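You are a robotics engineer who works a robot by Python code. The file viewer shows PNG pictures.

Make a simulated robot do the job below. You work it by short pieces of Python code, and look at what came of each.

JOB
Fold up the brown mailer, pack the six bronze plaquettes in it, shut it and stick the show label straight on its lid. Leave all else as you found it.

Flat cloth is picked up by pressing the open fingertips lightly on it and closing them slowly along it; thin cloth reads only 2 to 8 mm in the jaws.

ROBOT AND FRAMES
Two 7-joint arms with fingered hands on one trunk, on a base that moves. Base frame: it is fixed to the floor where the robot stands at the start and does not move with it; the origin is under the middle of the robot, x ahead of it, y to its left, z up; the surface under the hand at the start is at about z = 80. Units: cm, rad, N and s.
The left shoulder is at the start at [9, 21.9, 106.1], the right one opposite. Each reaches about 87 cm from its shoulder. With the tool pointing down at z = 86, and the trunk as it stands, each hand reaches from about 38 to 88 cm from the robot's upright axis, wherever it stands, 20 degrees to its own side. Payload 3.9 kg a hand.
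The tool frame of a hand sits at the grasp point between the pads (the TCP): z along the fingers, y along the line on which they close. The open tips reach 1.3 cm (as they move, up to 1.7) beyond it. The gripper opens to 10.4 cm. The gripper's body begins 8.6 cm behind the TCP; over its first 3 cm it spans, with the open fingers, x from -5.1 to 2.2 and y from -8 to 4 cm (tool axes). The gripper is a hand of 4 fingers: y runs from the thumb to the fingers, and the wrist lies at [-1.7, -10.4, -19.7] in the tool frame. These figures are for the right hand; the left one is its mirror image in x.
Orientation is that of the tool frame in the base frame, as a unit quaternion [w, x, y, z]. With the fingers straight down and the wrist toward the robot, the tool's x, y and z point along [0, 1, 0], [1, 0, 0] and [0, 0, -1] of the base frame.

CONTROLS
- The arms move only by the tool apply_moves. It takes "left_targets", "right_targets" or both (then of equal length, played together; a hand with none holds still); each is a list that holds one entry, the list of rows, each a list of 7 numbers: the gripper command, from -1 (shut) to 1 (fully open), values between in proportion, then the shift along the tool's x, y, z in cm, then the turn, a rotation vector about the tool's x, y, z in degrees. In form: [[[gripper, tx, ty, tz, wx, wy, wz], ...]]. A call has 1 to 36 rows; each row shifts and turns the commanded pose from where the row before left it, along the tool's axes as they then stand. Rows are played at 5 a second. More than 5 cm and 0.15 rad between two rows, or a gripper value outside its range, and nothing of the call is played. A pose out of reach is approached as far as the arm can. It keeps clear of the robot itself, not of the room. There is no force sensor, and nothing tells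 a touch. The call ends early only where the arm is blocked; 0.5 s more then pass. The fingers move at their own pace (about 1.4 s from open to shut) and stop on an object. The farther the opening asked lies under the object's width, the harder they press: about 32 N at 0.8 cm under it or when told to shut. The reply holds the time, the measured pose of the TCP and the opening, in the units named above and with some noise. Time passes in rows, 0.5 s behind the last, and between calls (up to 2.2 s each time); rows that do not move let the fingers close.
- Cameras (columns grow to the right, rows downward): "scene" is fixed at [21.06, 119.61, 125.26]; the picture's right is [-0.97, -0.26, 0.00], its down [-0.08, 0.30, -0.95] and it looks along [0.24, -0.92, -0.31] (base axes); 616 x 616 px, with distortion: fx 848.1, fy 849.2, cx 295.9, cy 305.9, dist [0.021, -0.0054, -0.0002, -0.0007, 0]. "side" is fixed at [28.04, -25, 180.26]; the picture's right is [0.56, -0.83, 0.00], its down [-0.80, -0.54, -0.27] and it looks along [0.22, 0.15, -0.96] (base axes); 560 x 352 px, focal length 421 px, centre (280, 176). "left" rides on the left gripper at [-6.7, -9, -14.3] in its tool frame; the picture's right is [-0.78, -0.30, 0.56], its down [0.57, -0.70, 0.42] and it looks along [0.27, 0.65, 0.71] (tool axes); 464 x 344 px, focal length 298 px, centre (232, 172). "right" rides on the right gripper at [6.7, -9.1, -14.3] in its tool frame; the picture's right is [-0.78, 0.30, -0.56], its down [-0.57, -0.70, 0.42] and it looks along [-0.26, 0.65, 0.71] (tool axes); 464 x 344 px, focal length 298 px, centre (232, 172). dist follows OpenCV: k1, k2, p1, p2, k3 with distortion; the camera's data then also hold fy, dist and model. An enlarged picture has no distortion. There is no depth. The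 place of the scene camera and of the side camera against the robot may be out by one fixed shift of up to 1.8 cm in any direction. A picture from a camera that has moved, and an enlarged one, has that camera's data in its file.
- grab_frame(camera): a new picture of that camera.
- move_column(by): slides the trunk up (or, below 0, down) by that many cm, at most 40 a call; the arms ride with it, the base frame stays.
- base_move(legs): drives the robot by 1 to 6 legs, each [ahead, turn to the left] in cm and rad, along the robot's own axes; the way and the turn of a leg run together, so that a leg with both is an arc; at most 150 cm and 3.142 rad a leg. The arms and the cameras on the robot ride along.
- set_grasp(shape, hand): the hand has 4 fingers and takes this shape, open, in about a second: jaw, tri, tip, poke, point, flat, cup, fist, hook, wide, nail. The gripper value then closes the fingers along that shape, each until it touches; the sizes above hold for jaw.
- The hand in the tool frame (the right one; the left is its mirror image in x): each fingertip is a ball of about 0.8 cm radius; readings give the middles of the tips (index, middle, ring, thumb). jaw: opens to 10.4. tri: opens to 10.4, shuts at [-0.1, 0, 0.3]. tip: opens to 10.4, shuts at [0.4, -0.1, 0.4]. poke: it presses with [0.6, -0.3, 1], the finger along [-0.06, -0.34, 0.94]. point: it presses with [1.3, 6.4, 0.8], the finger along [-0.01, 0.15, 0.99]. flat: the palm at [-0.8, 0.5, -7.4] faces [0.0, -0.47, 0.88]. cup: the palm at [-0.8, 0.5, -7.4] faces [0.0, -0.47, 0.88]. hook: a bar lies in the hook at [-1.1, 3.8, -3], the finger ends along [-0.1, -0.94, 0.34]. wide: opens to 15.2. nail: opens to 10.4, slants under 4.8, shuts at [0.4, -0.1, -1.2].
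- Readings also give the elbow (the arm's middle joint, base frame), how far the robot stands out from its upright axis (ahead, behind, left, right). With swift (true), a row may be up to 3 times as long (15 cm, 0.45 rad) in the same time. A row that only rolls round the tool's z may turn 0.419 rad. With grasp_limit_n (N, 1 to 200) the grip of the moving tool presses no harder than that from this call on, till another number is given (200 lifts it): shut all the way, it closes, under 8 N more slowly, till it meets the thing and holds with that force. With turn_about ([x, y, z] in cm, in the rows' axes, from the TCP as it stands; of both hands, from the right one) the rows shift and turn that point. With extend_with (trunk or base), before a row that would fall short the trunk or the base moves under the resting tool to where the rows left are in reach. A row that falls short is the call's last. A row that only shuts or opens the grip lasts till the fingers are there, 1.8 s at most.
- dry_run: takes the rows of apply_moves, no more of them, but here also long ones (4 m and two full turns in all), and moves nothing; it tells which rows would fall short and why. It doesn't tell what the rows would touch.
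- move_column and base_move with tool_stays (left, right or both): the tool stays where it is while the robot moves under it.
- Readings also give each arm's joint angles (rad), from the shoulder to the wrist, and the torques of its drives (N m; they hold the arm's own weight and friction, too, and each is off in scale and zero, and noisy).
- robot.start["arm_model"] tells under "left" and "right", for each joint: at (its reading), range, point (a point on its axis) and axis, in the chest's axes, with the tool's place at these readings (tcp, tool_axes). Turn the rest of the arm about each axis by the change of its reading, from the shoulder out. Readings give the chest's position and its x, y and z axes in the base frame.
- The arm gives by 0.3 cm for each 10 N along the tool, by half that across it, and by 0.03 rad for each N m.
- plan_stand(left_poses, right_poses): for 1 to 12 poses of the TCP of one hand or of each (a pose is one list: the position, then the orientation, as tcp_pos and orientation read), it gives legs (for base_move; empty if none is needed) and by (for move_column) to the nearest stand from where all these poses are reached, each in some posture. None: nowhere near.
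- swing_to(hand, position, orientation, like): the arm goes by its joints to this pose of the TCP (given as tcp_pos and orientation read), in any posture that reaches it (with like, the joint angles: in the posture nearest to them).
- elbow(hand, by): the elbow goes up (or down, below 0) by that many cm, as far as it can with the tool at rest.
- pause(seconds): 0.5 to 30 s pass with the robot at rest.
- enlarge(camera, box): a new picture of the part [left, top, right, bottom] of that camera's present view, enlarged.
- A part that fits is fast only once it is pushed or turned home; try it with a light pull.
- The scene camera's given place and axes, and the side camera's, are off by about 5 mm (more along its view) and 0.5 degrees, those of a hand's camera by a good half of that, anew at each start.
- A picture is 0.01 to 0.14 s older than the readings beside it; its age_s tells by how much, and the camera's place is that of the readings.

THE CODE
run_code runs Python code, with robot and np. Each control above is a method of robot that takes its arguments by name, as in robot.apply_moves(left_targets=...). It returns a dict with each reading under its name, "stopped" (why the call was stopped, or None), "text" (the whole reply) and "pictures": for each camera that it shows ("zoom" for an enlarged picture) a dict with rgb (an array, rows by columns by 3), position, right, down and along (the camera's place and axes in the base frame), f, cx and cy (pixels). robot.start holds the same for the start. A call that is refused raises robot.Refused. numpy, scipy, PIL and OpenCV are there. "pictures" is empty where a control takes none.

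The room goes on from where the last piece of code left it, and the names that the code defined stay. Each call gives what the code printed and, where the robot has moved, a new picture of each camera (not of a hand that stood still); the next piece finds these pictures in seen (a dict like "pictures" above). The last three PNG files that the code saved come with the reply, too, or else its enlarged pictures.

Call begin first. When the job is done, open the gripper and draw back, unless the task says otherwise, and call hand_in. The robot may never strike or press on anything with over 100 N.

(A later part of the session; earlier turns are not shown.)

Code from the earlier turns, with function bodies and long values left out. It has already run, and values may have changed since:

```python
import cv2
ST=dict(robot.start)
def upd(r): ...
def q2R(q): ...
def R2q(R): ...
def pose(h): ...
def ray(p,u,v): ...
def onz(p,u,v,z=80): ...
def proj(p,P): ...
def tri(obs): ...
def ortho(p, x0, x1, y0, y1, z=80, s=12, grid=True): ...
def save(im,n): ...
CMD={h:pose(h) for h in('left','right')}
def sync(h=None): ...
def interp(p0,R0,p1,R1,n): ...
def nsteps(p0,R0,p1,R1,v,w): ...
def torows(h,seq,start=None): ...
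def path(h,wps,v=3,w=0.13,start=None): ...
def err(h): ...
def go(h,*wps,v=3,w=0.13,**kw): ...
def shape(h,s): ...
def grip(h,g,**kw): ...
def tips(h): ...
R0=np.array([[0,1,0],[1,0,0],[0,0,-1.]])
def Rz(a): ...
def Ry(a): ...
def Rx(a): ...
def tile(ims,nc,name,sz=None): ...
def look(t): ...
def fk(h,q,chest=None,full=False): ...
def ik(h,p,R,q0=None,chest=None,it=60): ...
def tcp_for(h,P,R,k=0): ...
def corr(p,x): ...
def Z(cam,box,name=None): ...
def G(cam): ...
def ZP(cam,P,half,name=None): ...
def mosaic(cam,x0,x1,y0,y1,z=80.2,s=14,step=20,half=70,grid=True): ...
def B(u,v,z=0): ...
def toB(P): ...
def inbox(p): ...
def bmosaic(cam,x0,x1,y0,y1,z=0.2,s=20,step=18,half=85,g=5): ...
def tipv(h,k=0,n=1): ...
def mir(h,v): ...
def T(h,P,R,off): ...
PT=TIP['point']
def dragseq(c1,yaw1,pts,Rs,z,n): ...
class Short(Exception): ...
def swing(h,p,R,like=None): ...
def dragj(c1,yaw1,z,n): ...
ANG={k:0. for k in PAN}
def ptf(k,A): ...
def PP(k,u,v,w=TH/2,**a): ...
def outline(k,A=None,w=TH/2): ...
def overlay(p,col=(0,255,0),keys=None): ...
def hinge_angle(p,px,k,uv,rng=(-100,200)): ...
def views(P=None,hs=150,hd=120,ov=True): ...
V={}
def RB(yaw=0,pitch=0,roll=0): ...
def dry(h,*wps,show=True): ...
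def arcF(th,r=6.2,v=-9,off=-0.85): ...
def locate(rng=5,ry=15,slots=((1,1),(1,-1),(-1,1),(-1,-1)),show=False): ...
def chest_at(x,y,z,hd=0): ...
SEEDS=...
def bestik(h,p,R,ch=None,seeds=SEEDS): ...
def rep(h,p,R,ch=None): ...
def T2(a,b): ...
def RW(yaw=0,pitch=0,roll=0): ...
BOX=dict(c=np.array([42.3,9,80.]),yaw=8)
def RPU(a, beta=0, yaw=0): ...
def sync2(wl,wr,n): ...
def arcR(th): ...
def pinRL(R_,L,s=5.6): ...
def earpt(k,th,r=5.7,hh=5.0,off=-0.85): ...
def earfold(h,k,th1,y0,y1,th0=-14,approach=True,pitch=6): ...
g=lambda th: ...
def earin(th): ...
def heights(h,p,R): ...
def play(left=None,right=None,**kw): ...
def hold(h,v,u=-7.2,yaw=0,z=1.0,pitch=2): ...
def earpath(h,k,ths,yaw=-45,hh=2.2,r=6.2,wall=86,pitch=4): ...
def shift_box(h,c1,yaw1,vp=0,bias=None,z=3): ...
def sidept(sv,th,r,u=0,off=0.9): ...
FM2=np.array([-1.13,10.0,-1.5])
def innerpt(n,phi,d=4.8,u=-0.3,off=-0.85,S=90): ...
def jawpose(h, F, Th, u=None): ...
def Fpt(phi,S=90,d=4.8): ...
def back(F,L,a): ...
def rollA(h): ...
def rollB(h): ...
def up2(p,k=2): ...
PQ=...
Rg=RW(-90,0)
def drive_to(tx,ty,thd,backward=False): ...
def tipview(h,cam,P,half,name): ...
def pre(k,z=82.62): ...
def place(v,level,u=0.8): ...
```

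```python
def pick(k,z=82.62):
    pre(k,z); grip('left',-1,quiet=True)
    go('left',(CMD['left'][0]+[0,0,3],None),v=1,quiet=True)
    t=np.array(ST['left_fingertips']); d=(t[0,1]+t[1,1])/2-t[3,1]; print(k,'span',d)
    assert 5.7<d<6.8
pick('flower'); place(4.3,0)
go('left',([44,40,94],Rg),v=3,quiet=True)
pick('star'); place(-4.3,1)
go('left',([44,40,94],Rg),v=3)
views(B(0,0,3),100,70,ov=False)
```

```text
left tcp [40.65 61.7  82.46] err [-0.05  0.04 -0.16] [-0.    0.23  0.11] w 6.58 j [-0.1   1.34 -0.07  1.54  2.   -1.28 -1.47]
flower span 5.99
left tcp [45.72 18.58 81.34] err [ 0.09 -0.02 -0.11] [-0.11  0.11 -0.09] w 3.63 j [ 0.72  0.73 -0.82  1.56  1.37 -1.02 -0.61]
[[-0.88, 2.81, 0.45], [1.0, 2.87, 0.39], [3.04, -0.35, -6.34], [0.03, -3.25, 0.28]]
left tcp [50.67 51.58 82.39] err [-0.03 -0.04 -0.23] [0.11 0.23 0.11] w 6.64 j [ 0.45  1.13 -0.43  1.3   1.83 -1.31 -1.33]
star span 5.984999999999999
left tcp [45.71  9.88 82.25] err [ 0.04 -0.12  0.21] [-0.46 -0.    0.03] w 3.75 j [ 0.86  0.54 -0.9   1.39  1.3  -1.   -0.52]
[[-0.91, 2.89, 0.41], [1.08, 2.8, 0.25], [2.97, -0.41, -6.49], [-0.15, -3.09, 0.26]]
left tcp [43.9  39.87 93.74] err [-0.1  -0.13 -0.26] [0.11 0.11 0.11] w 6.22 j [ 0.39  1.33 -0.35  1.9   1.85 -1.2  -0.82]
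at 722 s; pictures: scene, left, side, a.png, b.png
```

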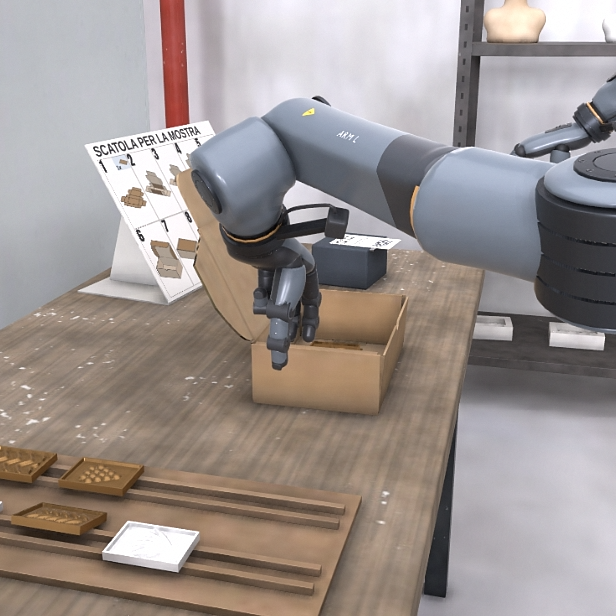

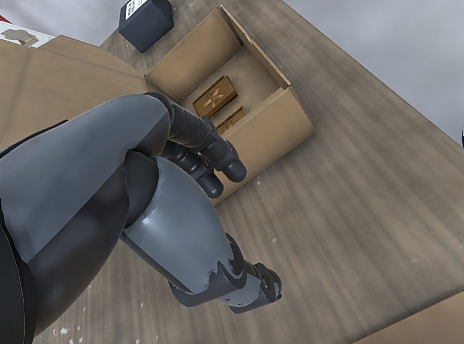

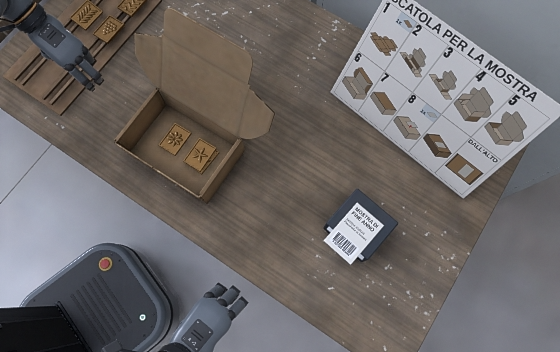

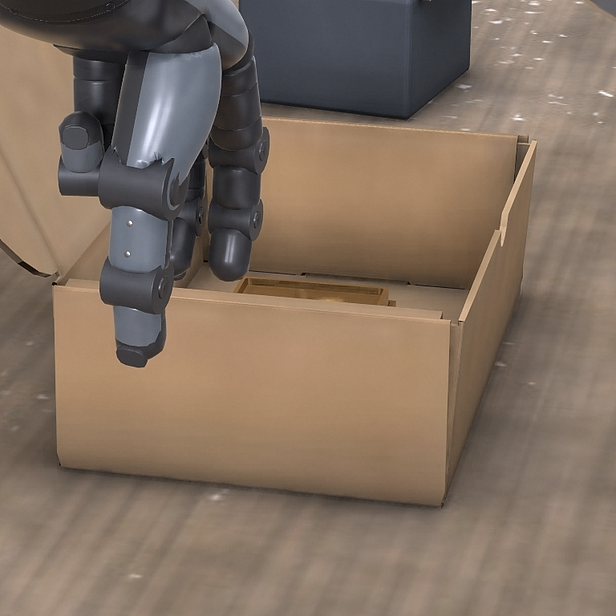

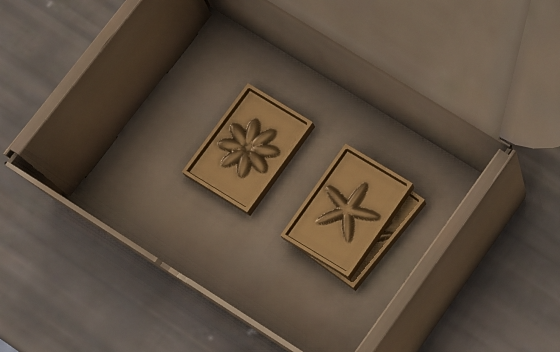

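```python
save(bmosaic('side',-8,9,-13,13,z=1.07,s=30,step=30,half=70,g=2),'c.png')
r=upd(robot.base_move(legs=[[9,0]])); sync(); print(r['stopped'],ST['robot x, y, heading'])
r=upd(robot.move_column(by=-2)); sync()
print(dry('left',([70.7,51.5,90],Rg),([70.7,51.5,82.6],Rg))['text'][:30])
pre('grapes',82.7)
print(tips('left'))
tipview('left','scene',[60.7,53,83],75,'a.png');
```

```text
None [-5.37, 24.08, -0.298]
left hand would fall short: row 1, 2 (row 1: the arm is stretched; short by 1.9 cm and 0.0 rad; no clear posture reaches the last pose from here; it does with the base 10.0 cm ahead and 0.0 to the left; it does with the tool turned by [0.367, -0.367, 0.0] rad about the base axes; with extend_with the robot looks for a place from which the rows are in reach)
left fingertips at the last pose, as now bent (base frame): [[69.6, 47.6, 82.1], [71.7, 47.6, 82.1], [73.6, 52.2, 87.9], [70.6, 55.5, 82.2]]
left hand would fall short: ro
left tcp [60.57 51.5  82.6 ] err [-0.13 -0.06 -0.1 ] [-0.    0.11  0.11] w 6.48 j [ 0.5   1.14 -0.4   1.2   1.84 -1.4  -1.37]
[[59.65 47.51 82.24]
 [61.67 47.54 82.23]
 [63.64 52.15 87.95]
 [60.61 55.52 82.3 ]]
at 728 s; pictures: scene, right, left, side, c.png, a.png
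```

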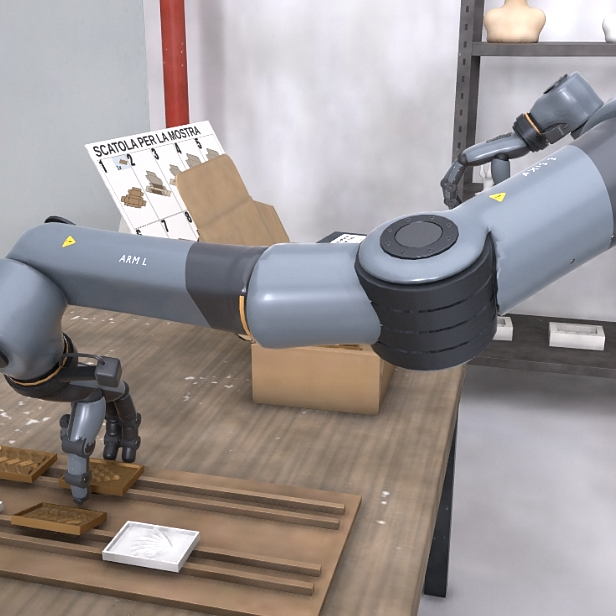

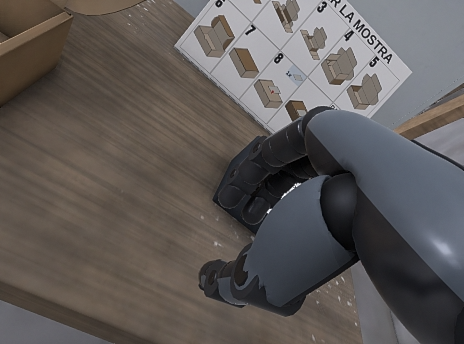

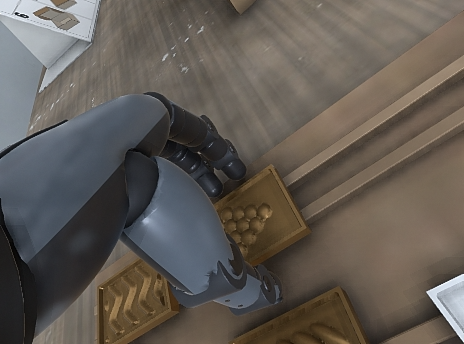

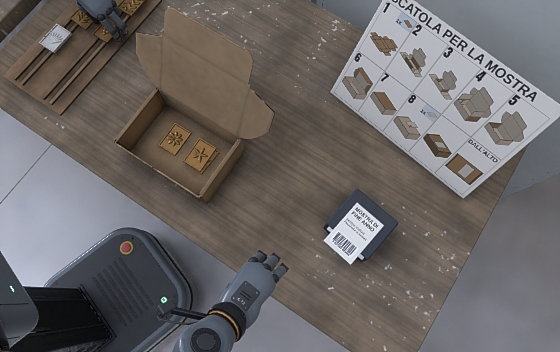

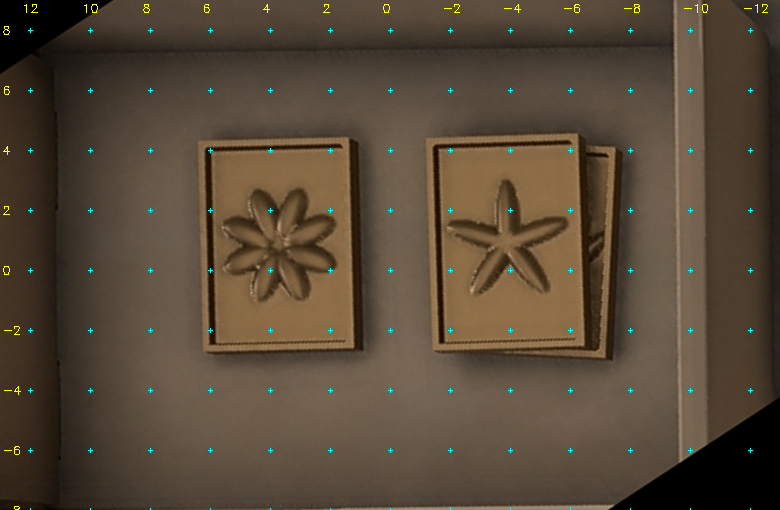

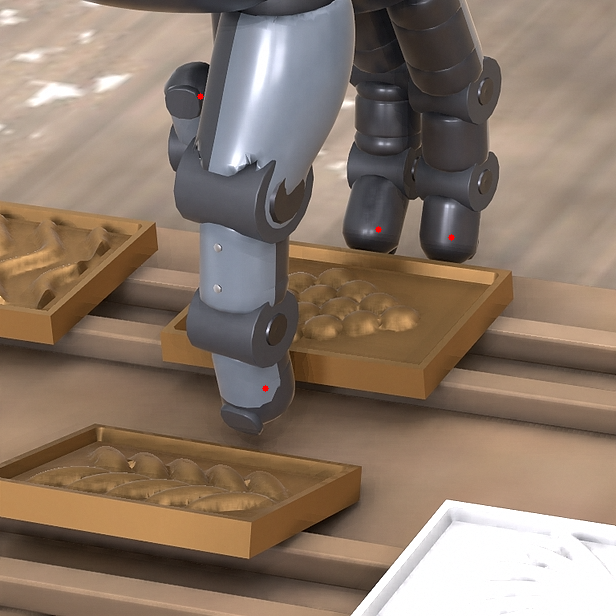

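```python
grip('left',-1,quiet=True); go('left',(CMD['left'][0]+[0,0,3],None),v=1,quiet=True)
t=np.array(ST['left_fingertips']); d=(t[0,1]+t[1,1])/2-t[3,1]; print(d); assert 5.7<d<6.8
place(3.8,1,0.85)
go('left',([46,40,94],Rg),v=3,quiet=True)
# fingers just outside the low edge, thumb well clear of the high edge
go('left',([60.87,60.6,92],Rg,0.6),([60.87,60.6,85],Rg),v=3,quiet=True); go('left',([60.87,60.6,82.35],Rg),v=1)
print(tips('left'))
tipview('left','scene',[60.8,59,83],75,'a.png');
```

```text
5.965
left tcp [45.64 18.13 82.13] err [-0.05  0.03  0.09] [-0.11 -0.   -0.2 ] w 3.73 j [ 0.58  0.96 -0.84  2.    1.26 -0.97 -0.35]
[[-0.91, 2.89, 0.41], [1.11, 2.88, 0.4], [3.01, -0.37, -6.46], [-0.02, -3.05, 0.33]]
left tcp [60.75 60.7  82.36] err [-0.12  0.1   0.01] [-0.    0.23  0.23] w 8.29 j [ 0.58  1.12 -0.37  0.86  1.82 -1.54 -1.63]
[[59.63 55.77 81.85]
 [61.83 55.77 82.03]
 [63.85 61.39 87.88]
 [60.71 65.66 82.08]]
at 746 s; pictures: scene, left, side, a.png
```

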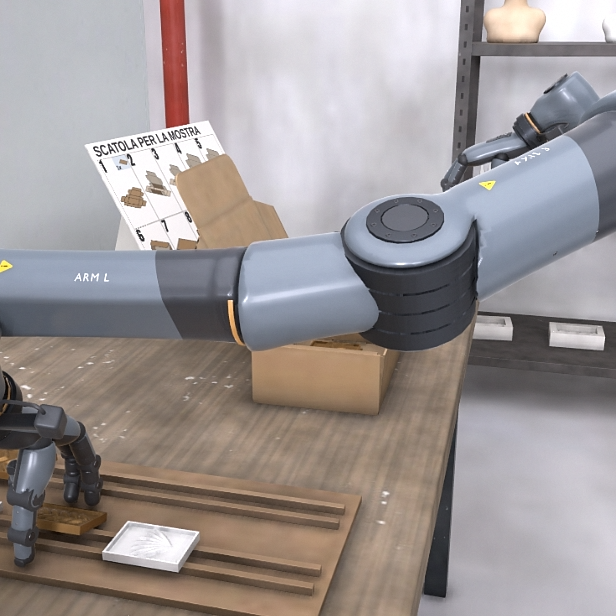

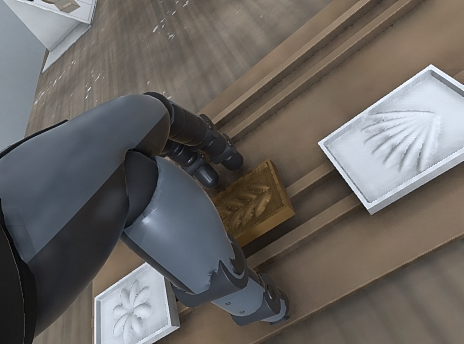

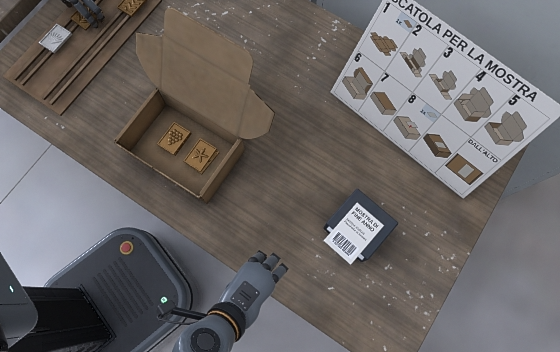

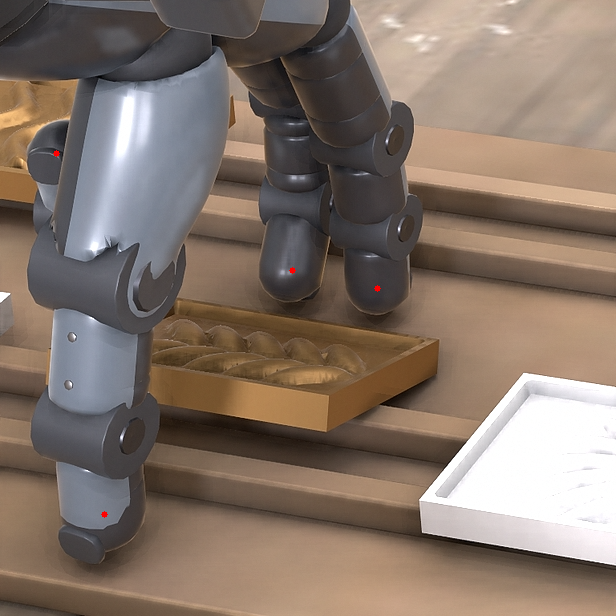

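```python
go('left',([60.87,61.1,82.2],Rg),([60.87,62.0,82.35],Rg),([60.87,63.3,82.6],Rg),v=0.25)
print(tips('left'))
go('left',([60.87,62.2,82.6],Rg),([60.87,61.6,84.5],Rg),v=0.7,quiet=True)
tipview('left','scene',[60.8,60,83],75,'a.png'); V['l']=G('left'); save(ortho(V['l'],54,68,53,69,82.47,30),'b.png')
```

```text
left tcp [60.81 63.17 82.68] err [-0.06 -0.13  0.08] [-0.23  0.11  0.11] w 8.36 j [ 0.67  1.1  -0.38  0.68  1.79 -1.61 -1.73]
[[59.78 58.18 82.38]
 [61.96 58.16 82.3 ]
 [63.9  63.88 88.2 ]
 [60.82 68.26 82.37]]
at 750 s; pictures: scene, left, side, a.png, b.png
```

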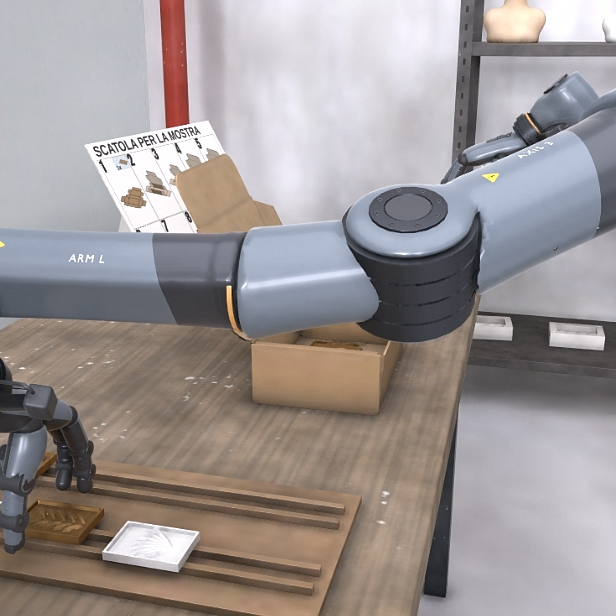

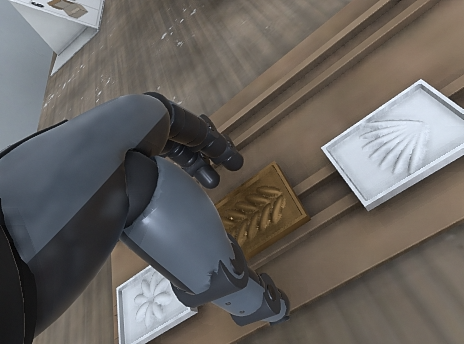

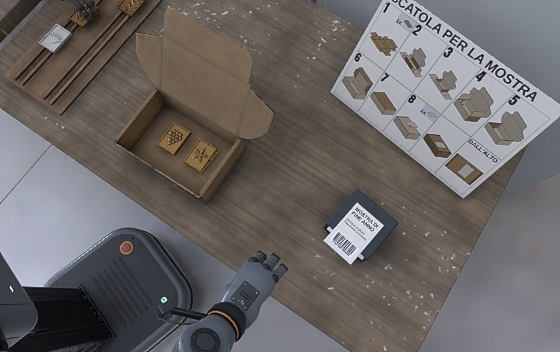

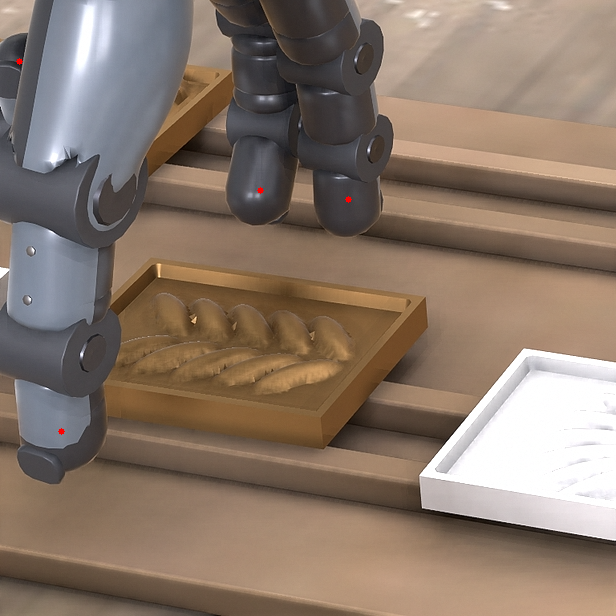

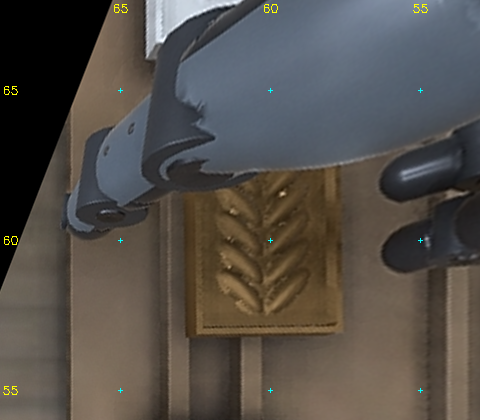

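```python
p=ZP('scene',[60.8,60,83],75)
for a,b in[((426,297),(275,162)),((322,414),(309,215))]:
    print(onz(p,*a,82.47),tri([(p,*a),(V['l'],*b)]))
print(onz(p,150,259,82.47))
print('white',tri([(p,525,349),(V['l'],321,147)]),tri([(p,420,473),(V['l'],367,203)]))
```

```text
[57.34 57.68 82.47] (array([56.93, 58.18, 82.92]), [np.float64(0.12841126132755767), np.float64(0.12841126132753905)])
[57.33 62.52 82.47] (array([56.84, 62.86, 82.88]), [np.float64(0.24377328367489473), np.float64(0.24377328367486525)])
[64.34 57.79 82.47]
white (array([53.95, 59.25, 82.75]), [np.float64(0.17373672199875445), np.float64(0.17373672199875262)]) (array([53.9 , 64.04, 82.76]), [np.float64(0.298027372579778), np.float64(0.29802737257979667)])
at 750 s; pictures: 792_zoom.png
```

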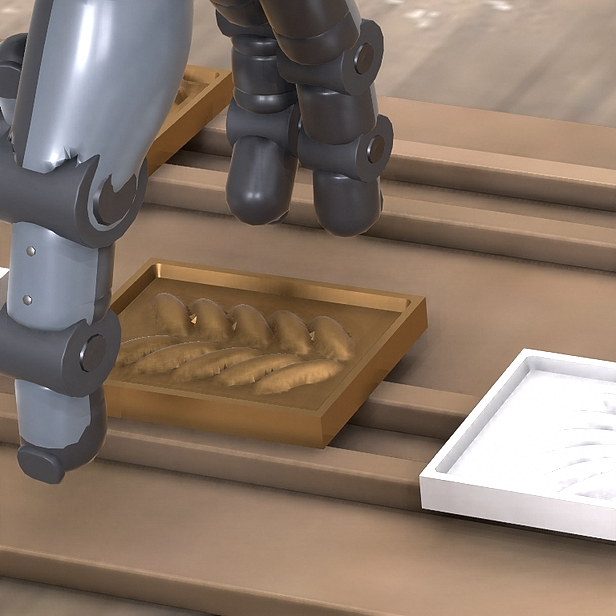

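```python
go('left',([60.85,60.3,84.6],Rg,0.35),v=1,quiet=True); go('left',([60.85,60.3,82.65],Rg),v=0.8)
grip('left',-1,quiet=True); go('left',(CMD['left'][0]+[0,0,3],None),v=1,quiet=True)
t=np.array(ST['left_fingertips']); d=(t[0,1]+t[1,1])/2-t[3,1]; print(d); assert 5.7<d<6.8
tipview('left','scene',[60.8,60,85],75,'c.png')
place(-4.3,2,0.85)
go('left',([46,40,94],Rg),v=3,quiet=True)
views(B(0,0,3),100,70,ov=False)
```

```text
left tcp [60.74 60.27 82.39] err [-0.11 -0.03 -0.26] [0.11 0.23 0.23] w 7.14 j [ 0.57  1.11 -0.35  0.88  1.81 -1.55 -1.61]
6.075
left tcp [45.48  9.95 82.64] err [-0.24 -0.05 -0.2 ] [0.11 0.23 0.03] w 3.74 j [ 0.74  0.76 -0.96  1.87  1.17 -0.99 -0.22]
[[-0.89, 2.84, 0.39], [1.04, 2.81, 0.32], [3.06, -0.39, -6.38], [0.0, -3.23, 0.33]]
at 768 s; pictures: scene, left, side, c.png, a.png, b.png
```

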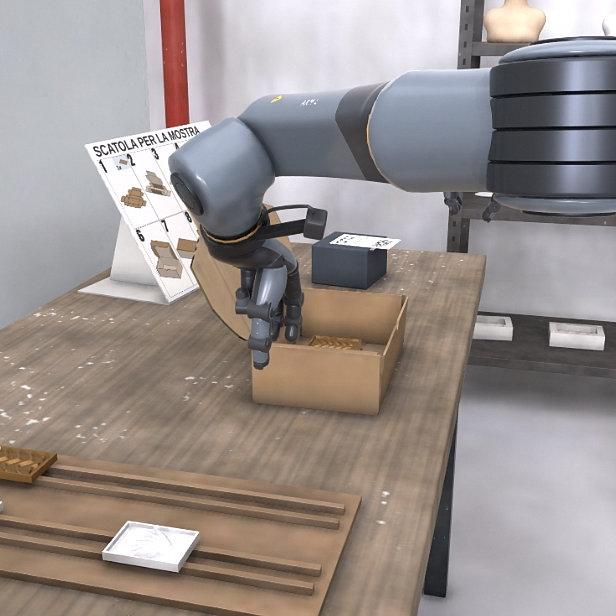

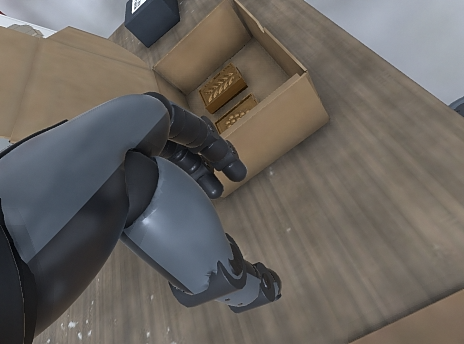

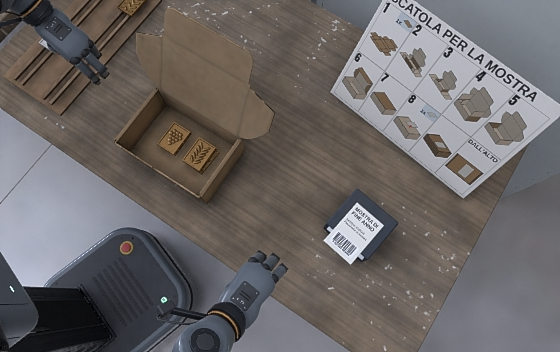

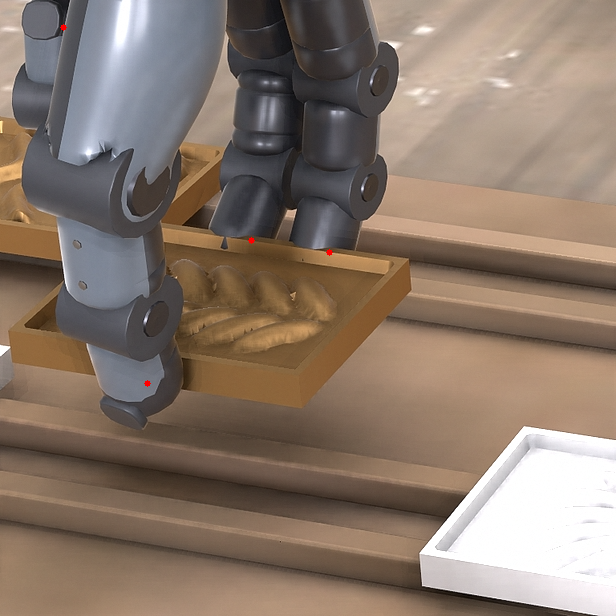

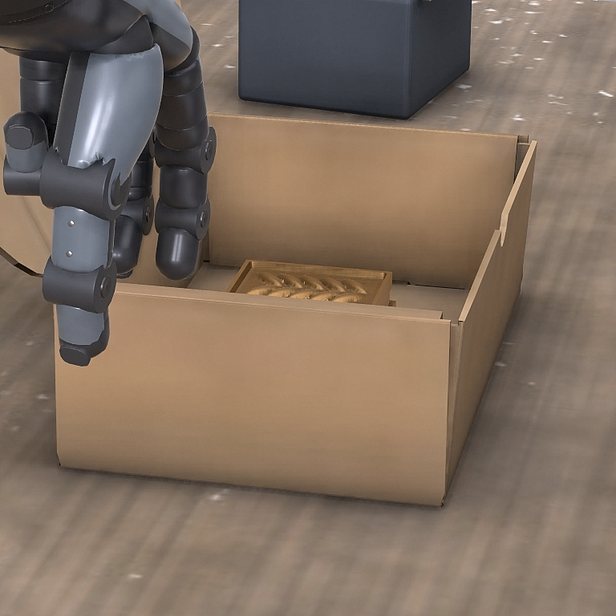

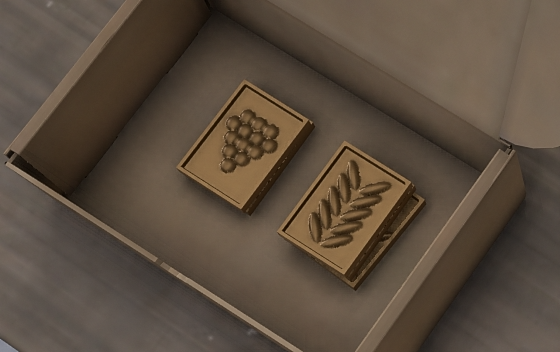

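```python
r=upd(robot.base_move(legs=[[5.5,0]])); sync(); print(r['stopped'],ST['robot x, y, heading'])
r=dry('left',([70.7,51.5,92],Rg),([70.7,51.5,82.6],Rg)); assert 'every row' in r['text']
pre('chev',82.75)
tipview('left','scene',[68,53,83],75,'c.png')
grip('left',-1,quiet=True); go('left',(CMD['left'][0]+[0,0,3],None),v=1,quiet=True)
t=np.array(ST['left_fingertips']); d=(t[0,1]+t[1,1])/2-t[3,1]; print(d); assert 5.7<d<6.8
go('left',([68,51.5,93.5],Rg),v=2,quiet=True)
r=upd(robot.base_move(legs=[[-10,0]])); sync()
place(3.85,2,0.85)
go('left',([42,40,98],Rg),v=3,quiet=True)
views(B(0,0,3),100,70,ov=False)
```

```text
None [0.02, 22.68, -0.295]
every row is in reach
left fingertips at the last pose, as now bent (base frame): [[69.9, 47.5, 82.1], [72.0, 47.5, 82.1], [73.9, 52.1, 87.9], [70.9, 55.4, 82.2]]
left tcp [70.85 51.37 82.41] err [ 0.15 -0.13 -0.34] [0.11 0.23 0.23] w 6.45 j [ 0.81  0.96 -0.46  0.7   1.72 -1.52 -1.58]
5.99
left tcp [45.5  18.19 82.94] err [-0.19  0.04  0.1 ] [-0.    0.11  0.03] w 3.71 j [ 0.66  0.87 -0.81  1.83  1.33 -1.03 -0.44]
[[-0.89, 2.82, 0.4], [1.14, 2.76, 0.39], [3.0, -0.32, -6.52], [0.04, -3.2, 0.36]]
at 790 s; pictures: scene, right, left, side, c.png, a.png, b.png
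```

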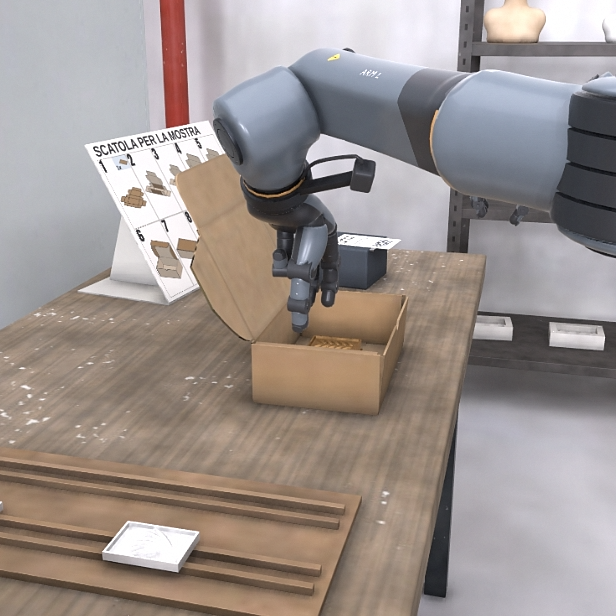

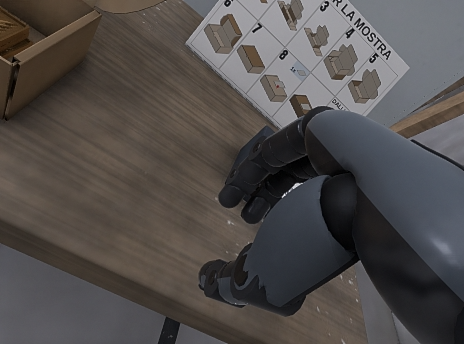

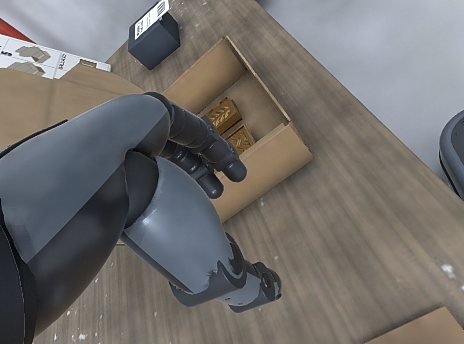

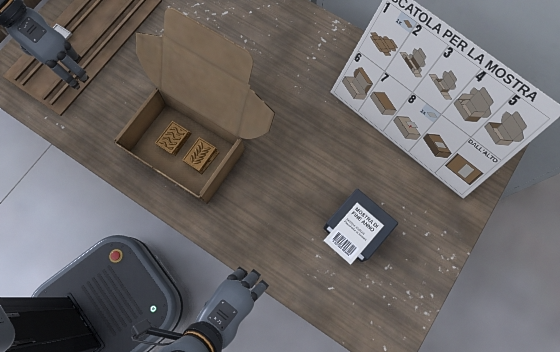

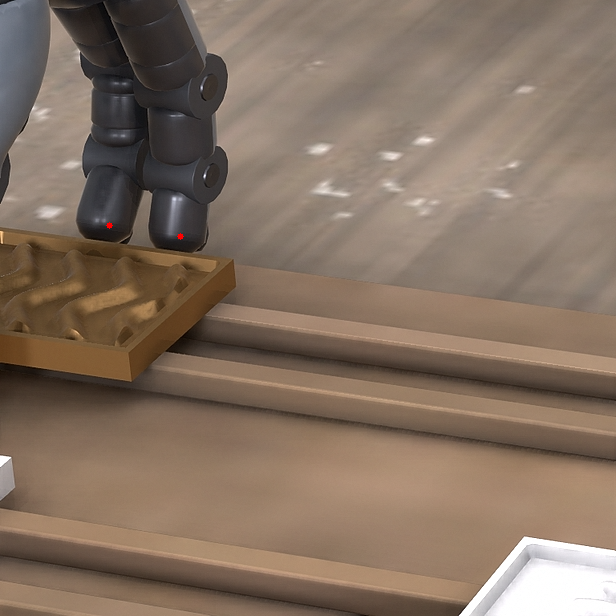

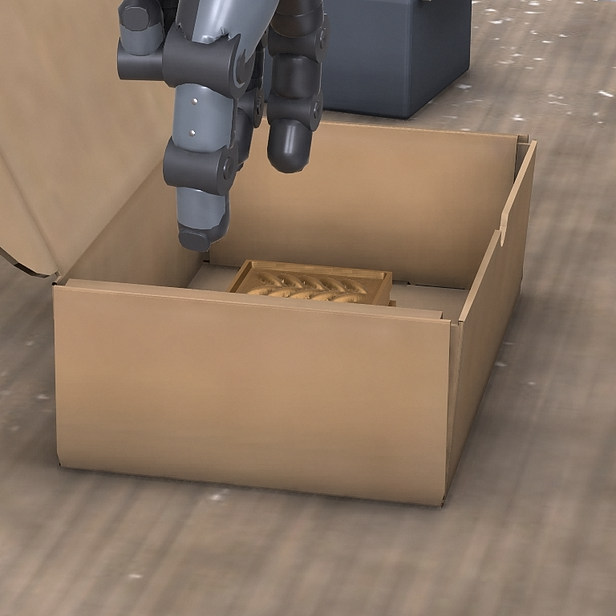

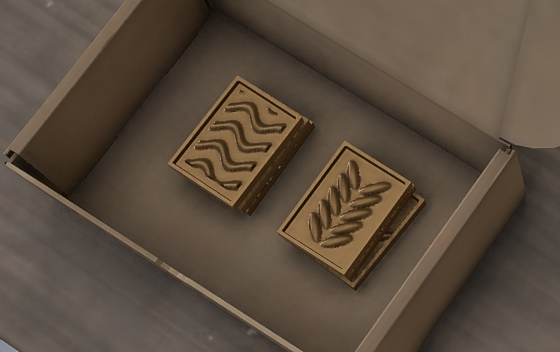

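```python
ANG.update(R=89,lid=-24)
def lidpt(e,s,v,n=0):
    t=np.radians(e); return B(7.95-s*np.cos(t)+n*np.sin(t),v,7.9+s*np.sin(t)+n*np.cos(t))
def RL_(e,yaw,pitch): return Rz(BOX['yaw'])@Ry(e)@Rz(yaw)@Ry(pitch)@R0
def tuckpin(e,tau,d=4.4,v=8.3):
    return lidpt(e,15.5+d*np.cos(np.radians(tau)),v,-d*np.sin(np.radians(tau))),RPU(180-e+tau,0,0)
tests=[('left',*tuckpin(115,0)),('left',*tuckpin(105,102)),
('right',T('right',B(12,-17.5,19),RB(45,4),PT),RB(45,4)),('right',T('right',B(4,-11.5,19),RB(60,4),PT),RB(60,4)),
('right',T('right',B(8.5,0,17),RB(25,-25),FM2),RB(25,-25)),
('left',lidpt(90,11,9.7,-1.4),RL_(90,-90,-47)),('left',lidpt(30,11,9.7,-1.4),RL_(30,-90,-47)),('right',B(-5,0,12),RB(0,0))]
SE=SEEDS+[[0,1.2,-0.3,2,1.5,-0.4,1.0]]
for ch in [chest_at(-12,14.3,128),chest_at(-8,14.3,124),chest_at(-15,14.3,124)]:
    print(ch[0])
    for h,p,R in tests:
        r=bestik(h,p,R,ch,SE); print('  ',h[0],r[0],round(r[1],1),round(r[3],2))
```

```text
[-12.   14.3 128. ]
   l [ 0.72  0.63 -0.5   1.23  1.88 -0.69  0.86] 0.0 0.99
   l [ 0.91  0.1   0.98  0.46  1.56 -1.95 -1.62] 2.8 0.06
   r [ 0.79  0.96 -0.71  1.56  1.33 -1.09 -0.22] 0.0 0.92
   r [ 0.73  1.03 -0.73  1.81  1.41 -1.1  -0.31] 0.0 0.71
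   r [ 0.15  0.41 -0.72  1.84 -0.13 -0.68  0.61] 0.0 0.68
   l [ 0.95  0.27  0.29  0.4   1.56 -1.78 -0.21] 3.8 0.23
   l [ 0.55  0.48 -0.28  1.02  2.08 -1.49 -1.12] 0.0 0.52
   r [ 0.58  0.5  -1.08  1.91  0.12 -1.48  1.27] 0.0 0.53
[ -8.   14.3 124. ]
   l [ 0.54  0.58 -0.29  1.55  1.53 -0.8   1.13] 0.0 0.97
   l [ 0.82  0.54 -1.22  0.73  0.44  1.64  0.97] 0.0 0.37
   r [ 0.66  1.02 -0.53  1.78  1.29 -1.21 -0.13] 0.0 0.73
   r [ 0.61  1.08 -0.55  2.    1.39 -1.22 -0.22] 0.0 0.51
   r [ 0.05  0.4  -0.7   2.05 -0.14 -0.82  0.53] 0.0 0.46
   l [ 0.84  0.4  -0.15  0.65  2.04 -1.68 -0.09] 0.0 0.32
   l [ 0.34  0.5  -0.16  1.42  2.01 -1.47 -0.92] 0.0 0.54
   r [ 0.63  0.58 -1.14  2.11  0.18 -1.62  1.37] 0.0 0.39
[-15.   14.3 124. ]
   l [ 0.79  0.46 -0.25  1.12  1.6  -0.88  0.91] 0.0 0.86
   l [ 1.02  0.19  0.99  0.31  1.55 -1.89 -1.64] 3.2 0.11
   r [ 0.87  0.87 -0.63  1.42  1.31 -1.22 -0.28] 0.0 0.79
   r [ 0.8   0.94 -0.64  1.69  1.41 -1.24 -0.35] 0.0 0.77
   r [ 0.29  0.46 -0.73  1.85 -0.02 -0.76  0.64] 0.0 0.67
   l [ 1.02  0.28  0.31  0.4   1.56 -1.78 -0.14] 4.6 0.23
   l [ 0.65  0.48 -0.27  0.97  2.08 -1.51 -1.06] 0.0 0.5
   r [ 0.84  0.62 -1.18  1.92  0.36 -1.46  1.4 ] 0.0 0.55
at 790 s; pictures: none, as the robot has not moved
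```

```python
go('left',([36,46,106],RW(-70,0)),v=3,quiet=True)
r=upd(robot.move_column(by=6)); sync()
x,y,hd=ST['robot x, y, heading']; print(x,y,hd)
r=upd(robot.base_move(legs=[[-14,0]])); sync()
drive_to(-9.5,14.3,0)
print(pose('left')[0],pose('right')[0])
shape('left','jaw'); grip('left',0,quiet=True)
for a,b,y_ in[(155,-8,-8),(165,-10,-10)]:
    print(ik('left',tuckpin(113,100)[0],RPU(a,b,y_),[0.54,0.58,-0.29,1.55,1.53,-0.8,0])[:4])
P,R=tuckpin(115,0,v=21); R=RPU(68,-4,0)
q=ik('left',P,R,[0.54,0.58,-0.29,1.55,1.53,-0.8,1.13]); print(q[:4])
swing('left',P,R,q[0])
views(B(12,5,18),130,100)
```

```text
-9.61 25.49 -0.295
None [-9.29, 13.89, 0.003] [-9.28, 13.78, 123.12]
[ 27.98  46.83 112.1 ] [ 36.56 -17.17 102.76]
(array([ 0.52,  0.13,  0.3 ,  1.22,  1.95, -1.35, -1.01]), np.float64(2.5618982671915014e-14), np.float64(1.3258150987149025e-14), np.float64(0.5355227296819438))
(array([ 0.54,  0.14,  0.31,  1.18,  1.97, -1.41, -1.19]), np.float64(3.709141974507642e-14), np.float64(1.922003040327825e-14), np.float64(0.54635552947164))
(array([ 0.62,  0.57,  0.05,  1.2 ,  1.72, -1.19,  0.74]), np.float64(2.0097183471152322e-14), np.float64(1.2423374129122041e-14), np.float64(0.821399036421212))
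left swing None [ 0.06  0.03 -0.01] [ 0.13  0.1  -0.26] [0.623, 0.576, 0.04, 1.194, 1.726, -1.189, 0.749]
at 805 s; pictures: scene, right, left, side, a.png, b.png
```

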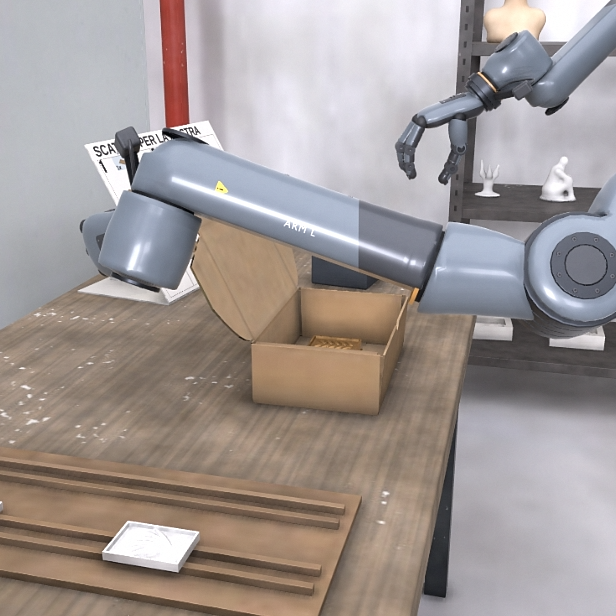

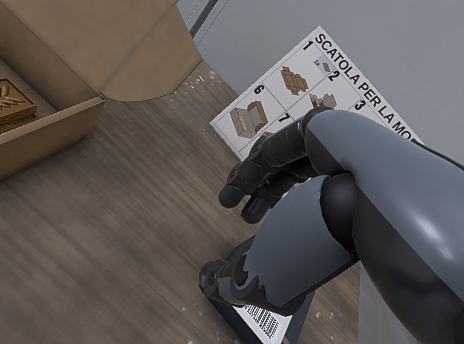

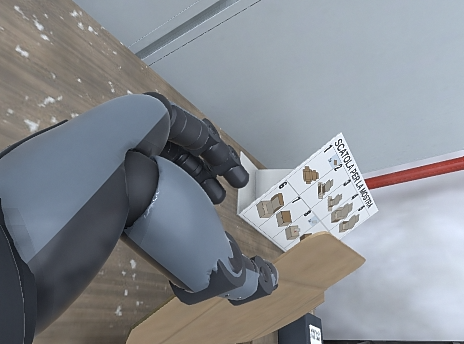

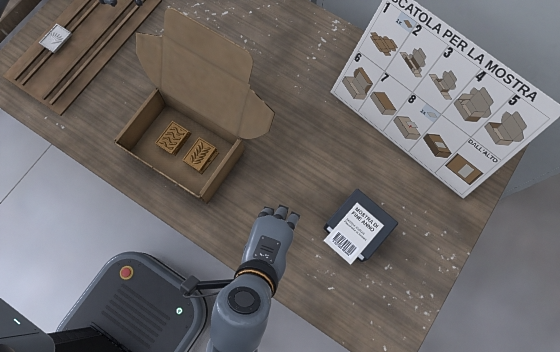

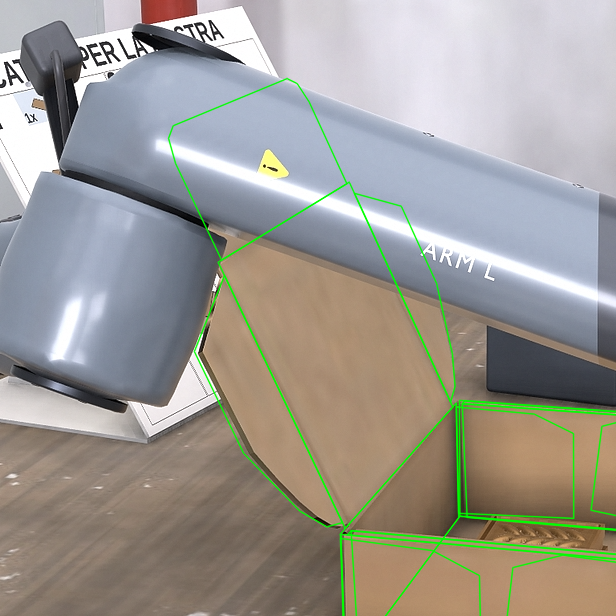

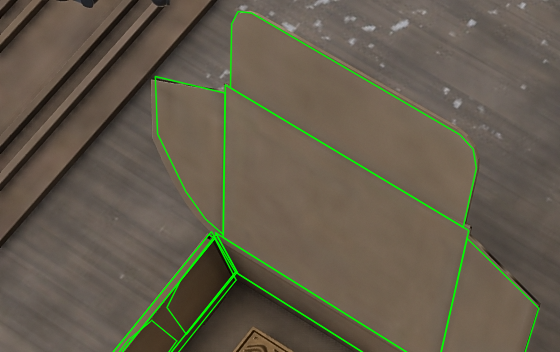

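```python
dT=4.6; vT=8.0
go('left',(tuckpin(115.5,0,dT,vT)[0],RPU(65,-4,0)),v=2)
grip('left',-1)
W=[(tuckpin(115-t*0.06,t,dT,vT)[0],RPU(65+a,-4-t*0.05,-t*0.08)) for t,a in[(10,14),(22,28),(35,42),(48,55),(61,67),(74,78),(87,89),(101,100)]]
r=dry('left',*W); assert 'every row' in r['text']
go('left',*W,v=1.2,w=0.1)
ANG.update(lid=-18,tuck=101)
views(B(10,5,18),130,100)
```

```text
left tcp [ 61.51  22.28 106.05] err [ 0.08 -0.08  0.01] [-0.12 -0.22 -0.22] w 5.13 j [ 0.62  0.44 -0.14  1.38  1.53 -0.98  0.99]
left tcp [ 61.52  22.24 106.02] err [ 0.09 -0.12 -0.02] [-0.17 -0.51 -0.15] w 0.03 j [ 0.61  0.44 -0.14  1.39  1.53 -0.98  0.99]
every row is in reach
left fingertips at the last pose, as now bent (base frame): [[52.7, 21.9, 103.7], [54.5, 22.1, 103.2], [56.2, 22.6, 102.6], [53.0, 22.3, 102.3]]
left tcp [ 53.2   22.25 103.88] err [-0.05 -0.08  0.68] [-0.53 -1.26  0.34] w 0.03 j [ 0.51  0.2   0.21  1.21  2.11 -1.37 -1.22]
at 815 s; pictures: scene, left, side, a.png, b.png
```

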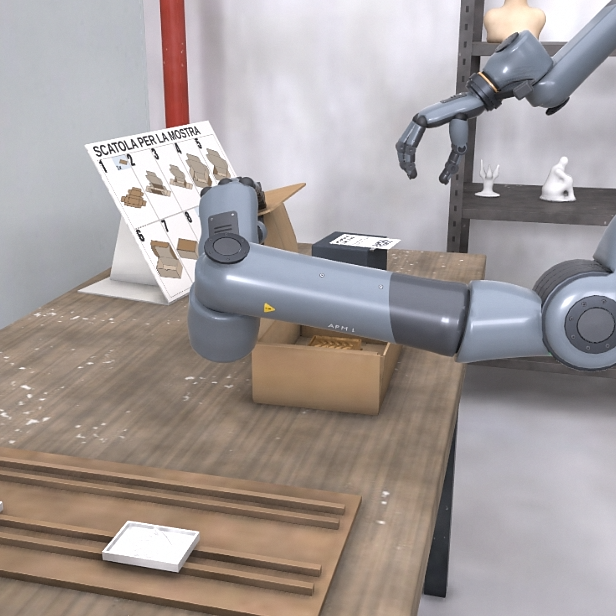

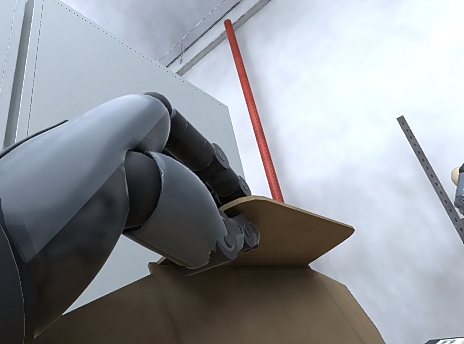

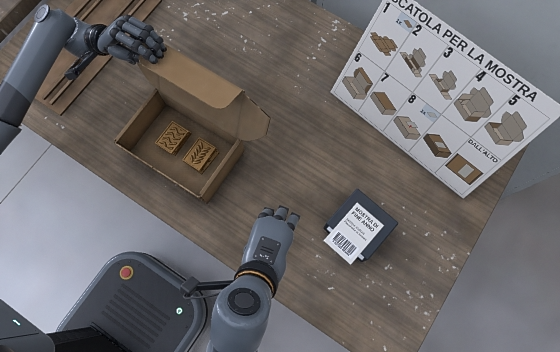

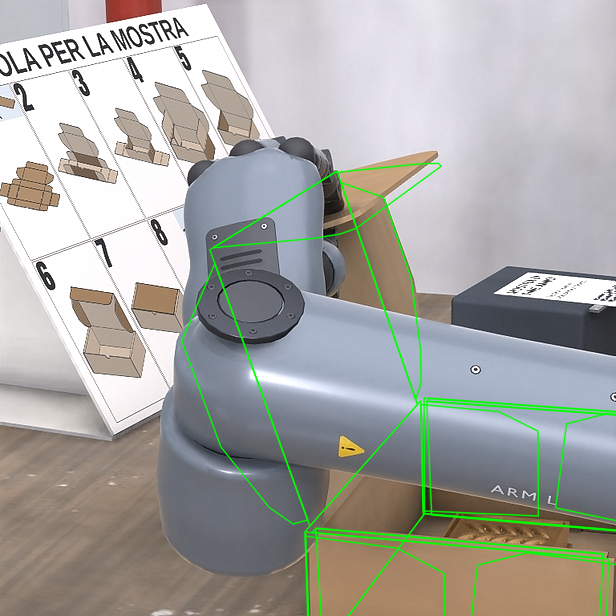

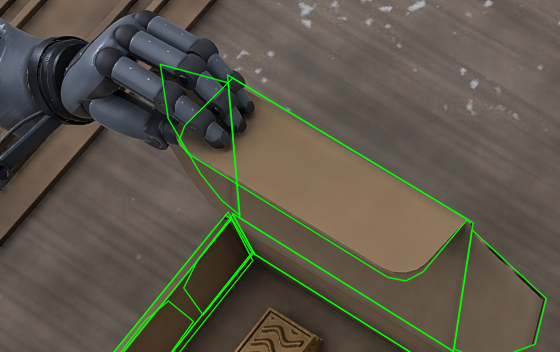

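```python
go('left',(tuckpin(107,85,dT,vT)[0],RPU(155,-8,-7)),(tuckpin(102,72,dT,vT)[0],RPU(148,-7,-6)),(tuckpin(98,66,dT,vT)[0],RPU(146,-7,-6)),v=1.0,w=0.1)
ANG.update(lid=-7,tuck=66)
shape('right','point')
def dustpt(n,th,s=9.5,d=5.9,off=-0.85): 
    sv=1 if n=='l' else -1
    return PP('d'+n,15.75+s,sv*(11.25+d),off,**{'d'+n:th})
Rd=RB(80,-38)
WD=[(T('right',dustpt('r',th),Rd,PT),Rd) for th in(-14,0,12,24,36,48,60,72,84,96,104)]
print(rep('right',*WD[0]),rep('right',*WD[-1]),sep='\n')
sd=Rz(BOX['yaw'])@np.array([0,-1.,0])
W=[(WD[0][0]+sd*7+[-6,0,5],Rd),(WD[0][0]+sd*4,Rd),WD[0]]
r=dry('right',*W,*WD); assert 'every row' in r['text']
go('right',*W,v=2.5)
views(B(8,-8,15),130,100)
```

```text
left tcp [ 50.92  22.19 106.09] err [-0.11 -0.13  0.4 ] [-0.38 -0.85  0.15] w 0.03 j [ 0.35  0.23  0.13  1.51  2.07 -1.15 -0.77]
r q=[ 0.83  0.61 -0.2   0.73  1.96 -1.51 -1.55] e=0.0,0 m=0.50
r q=[ 1.12  1.18 -1.76  1.39  0.3   0.96  0.87] e=0.0,0 m=0.81
every row is in reach
right fingertips at the last pose, as now bent (base frame): [[48.4, 3.7, 98.5], [49.2, -5.5, 98.2], [51.1, -6.2, 98.0], [47.0, -0.3, 98.5]]
right tcp [57.13 -7.57 93.14] err [ 0.   -0.04  0.02] [ 0.06 -0.09 -0.18] w 0.0 j [ 1.21  0.78 -2.16  0.64  0.66  1.4   0.91]
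at 824 s; pictures: scene, right, left, side, a.png, b.png
```

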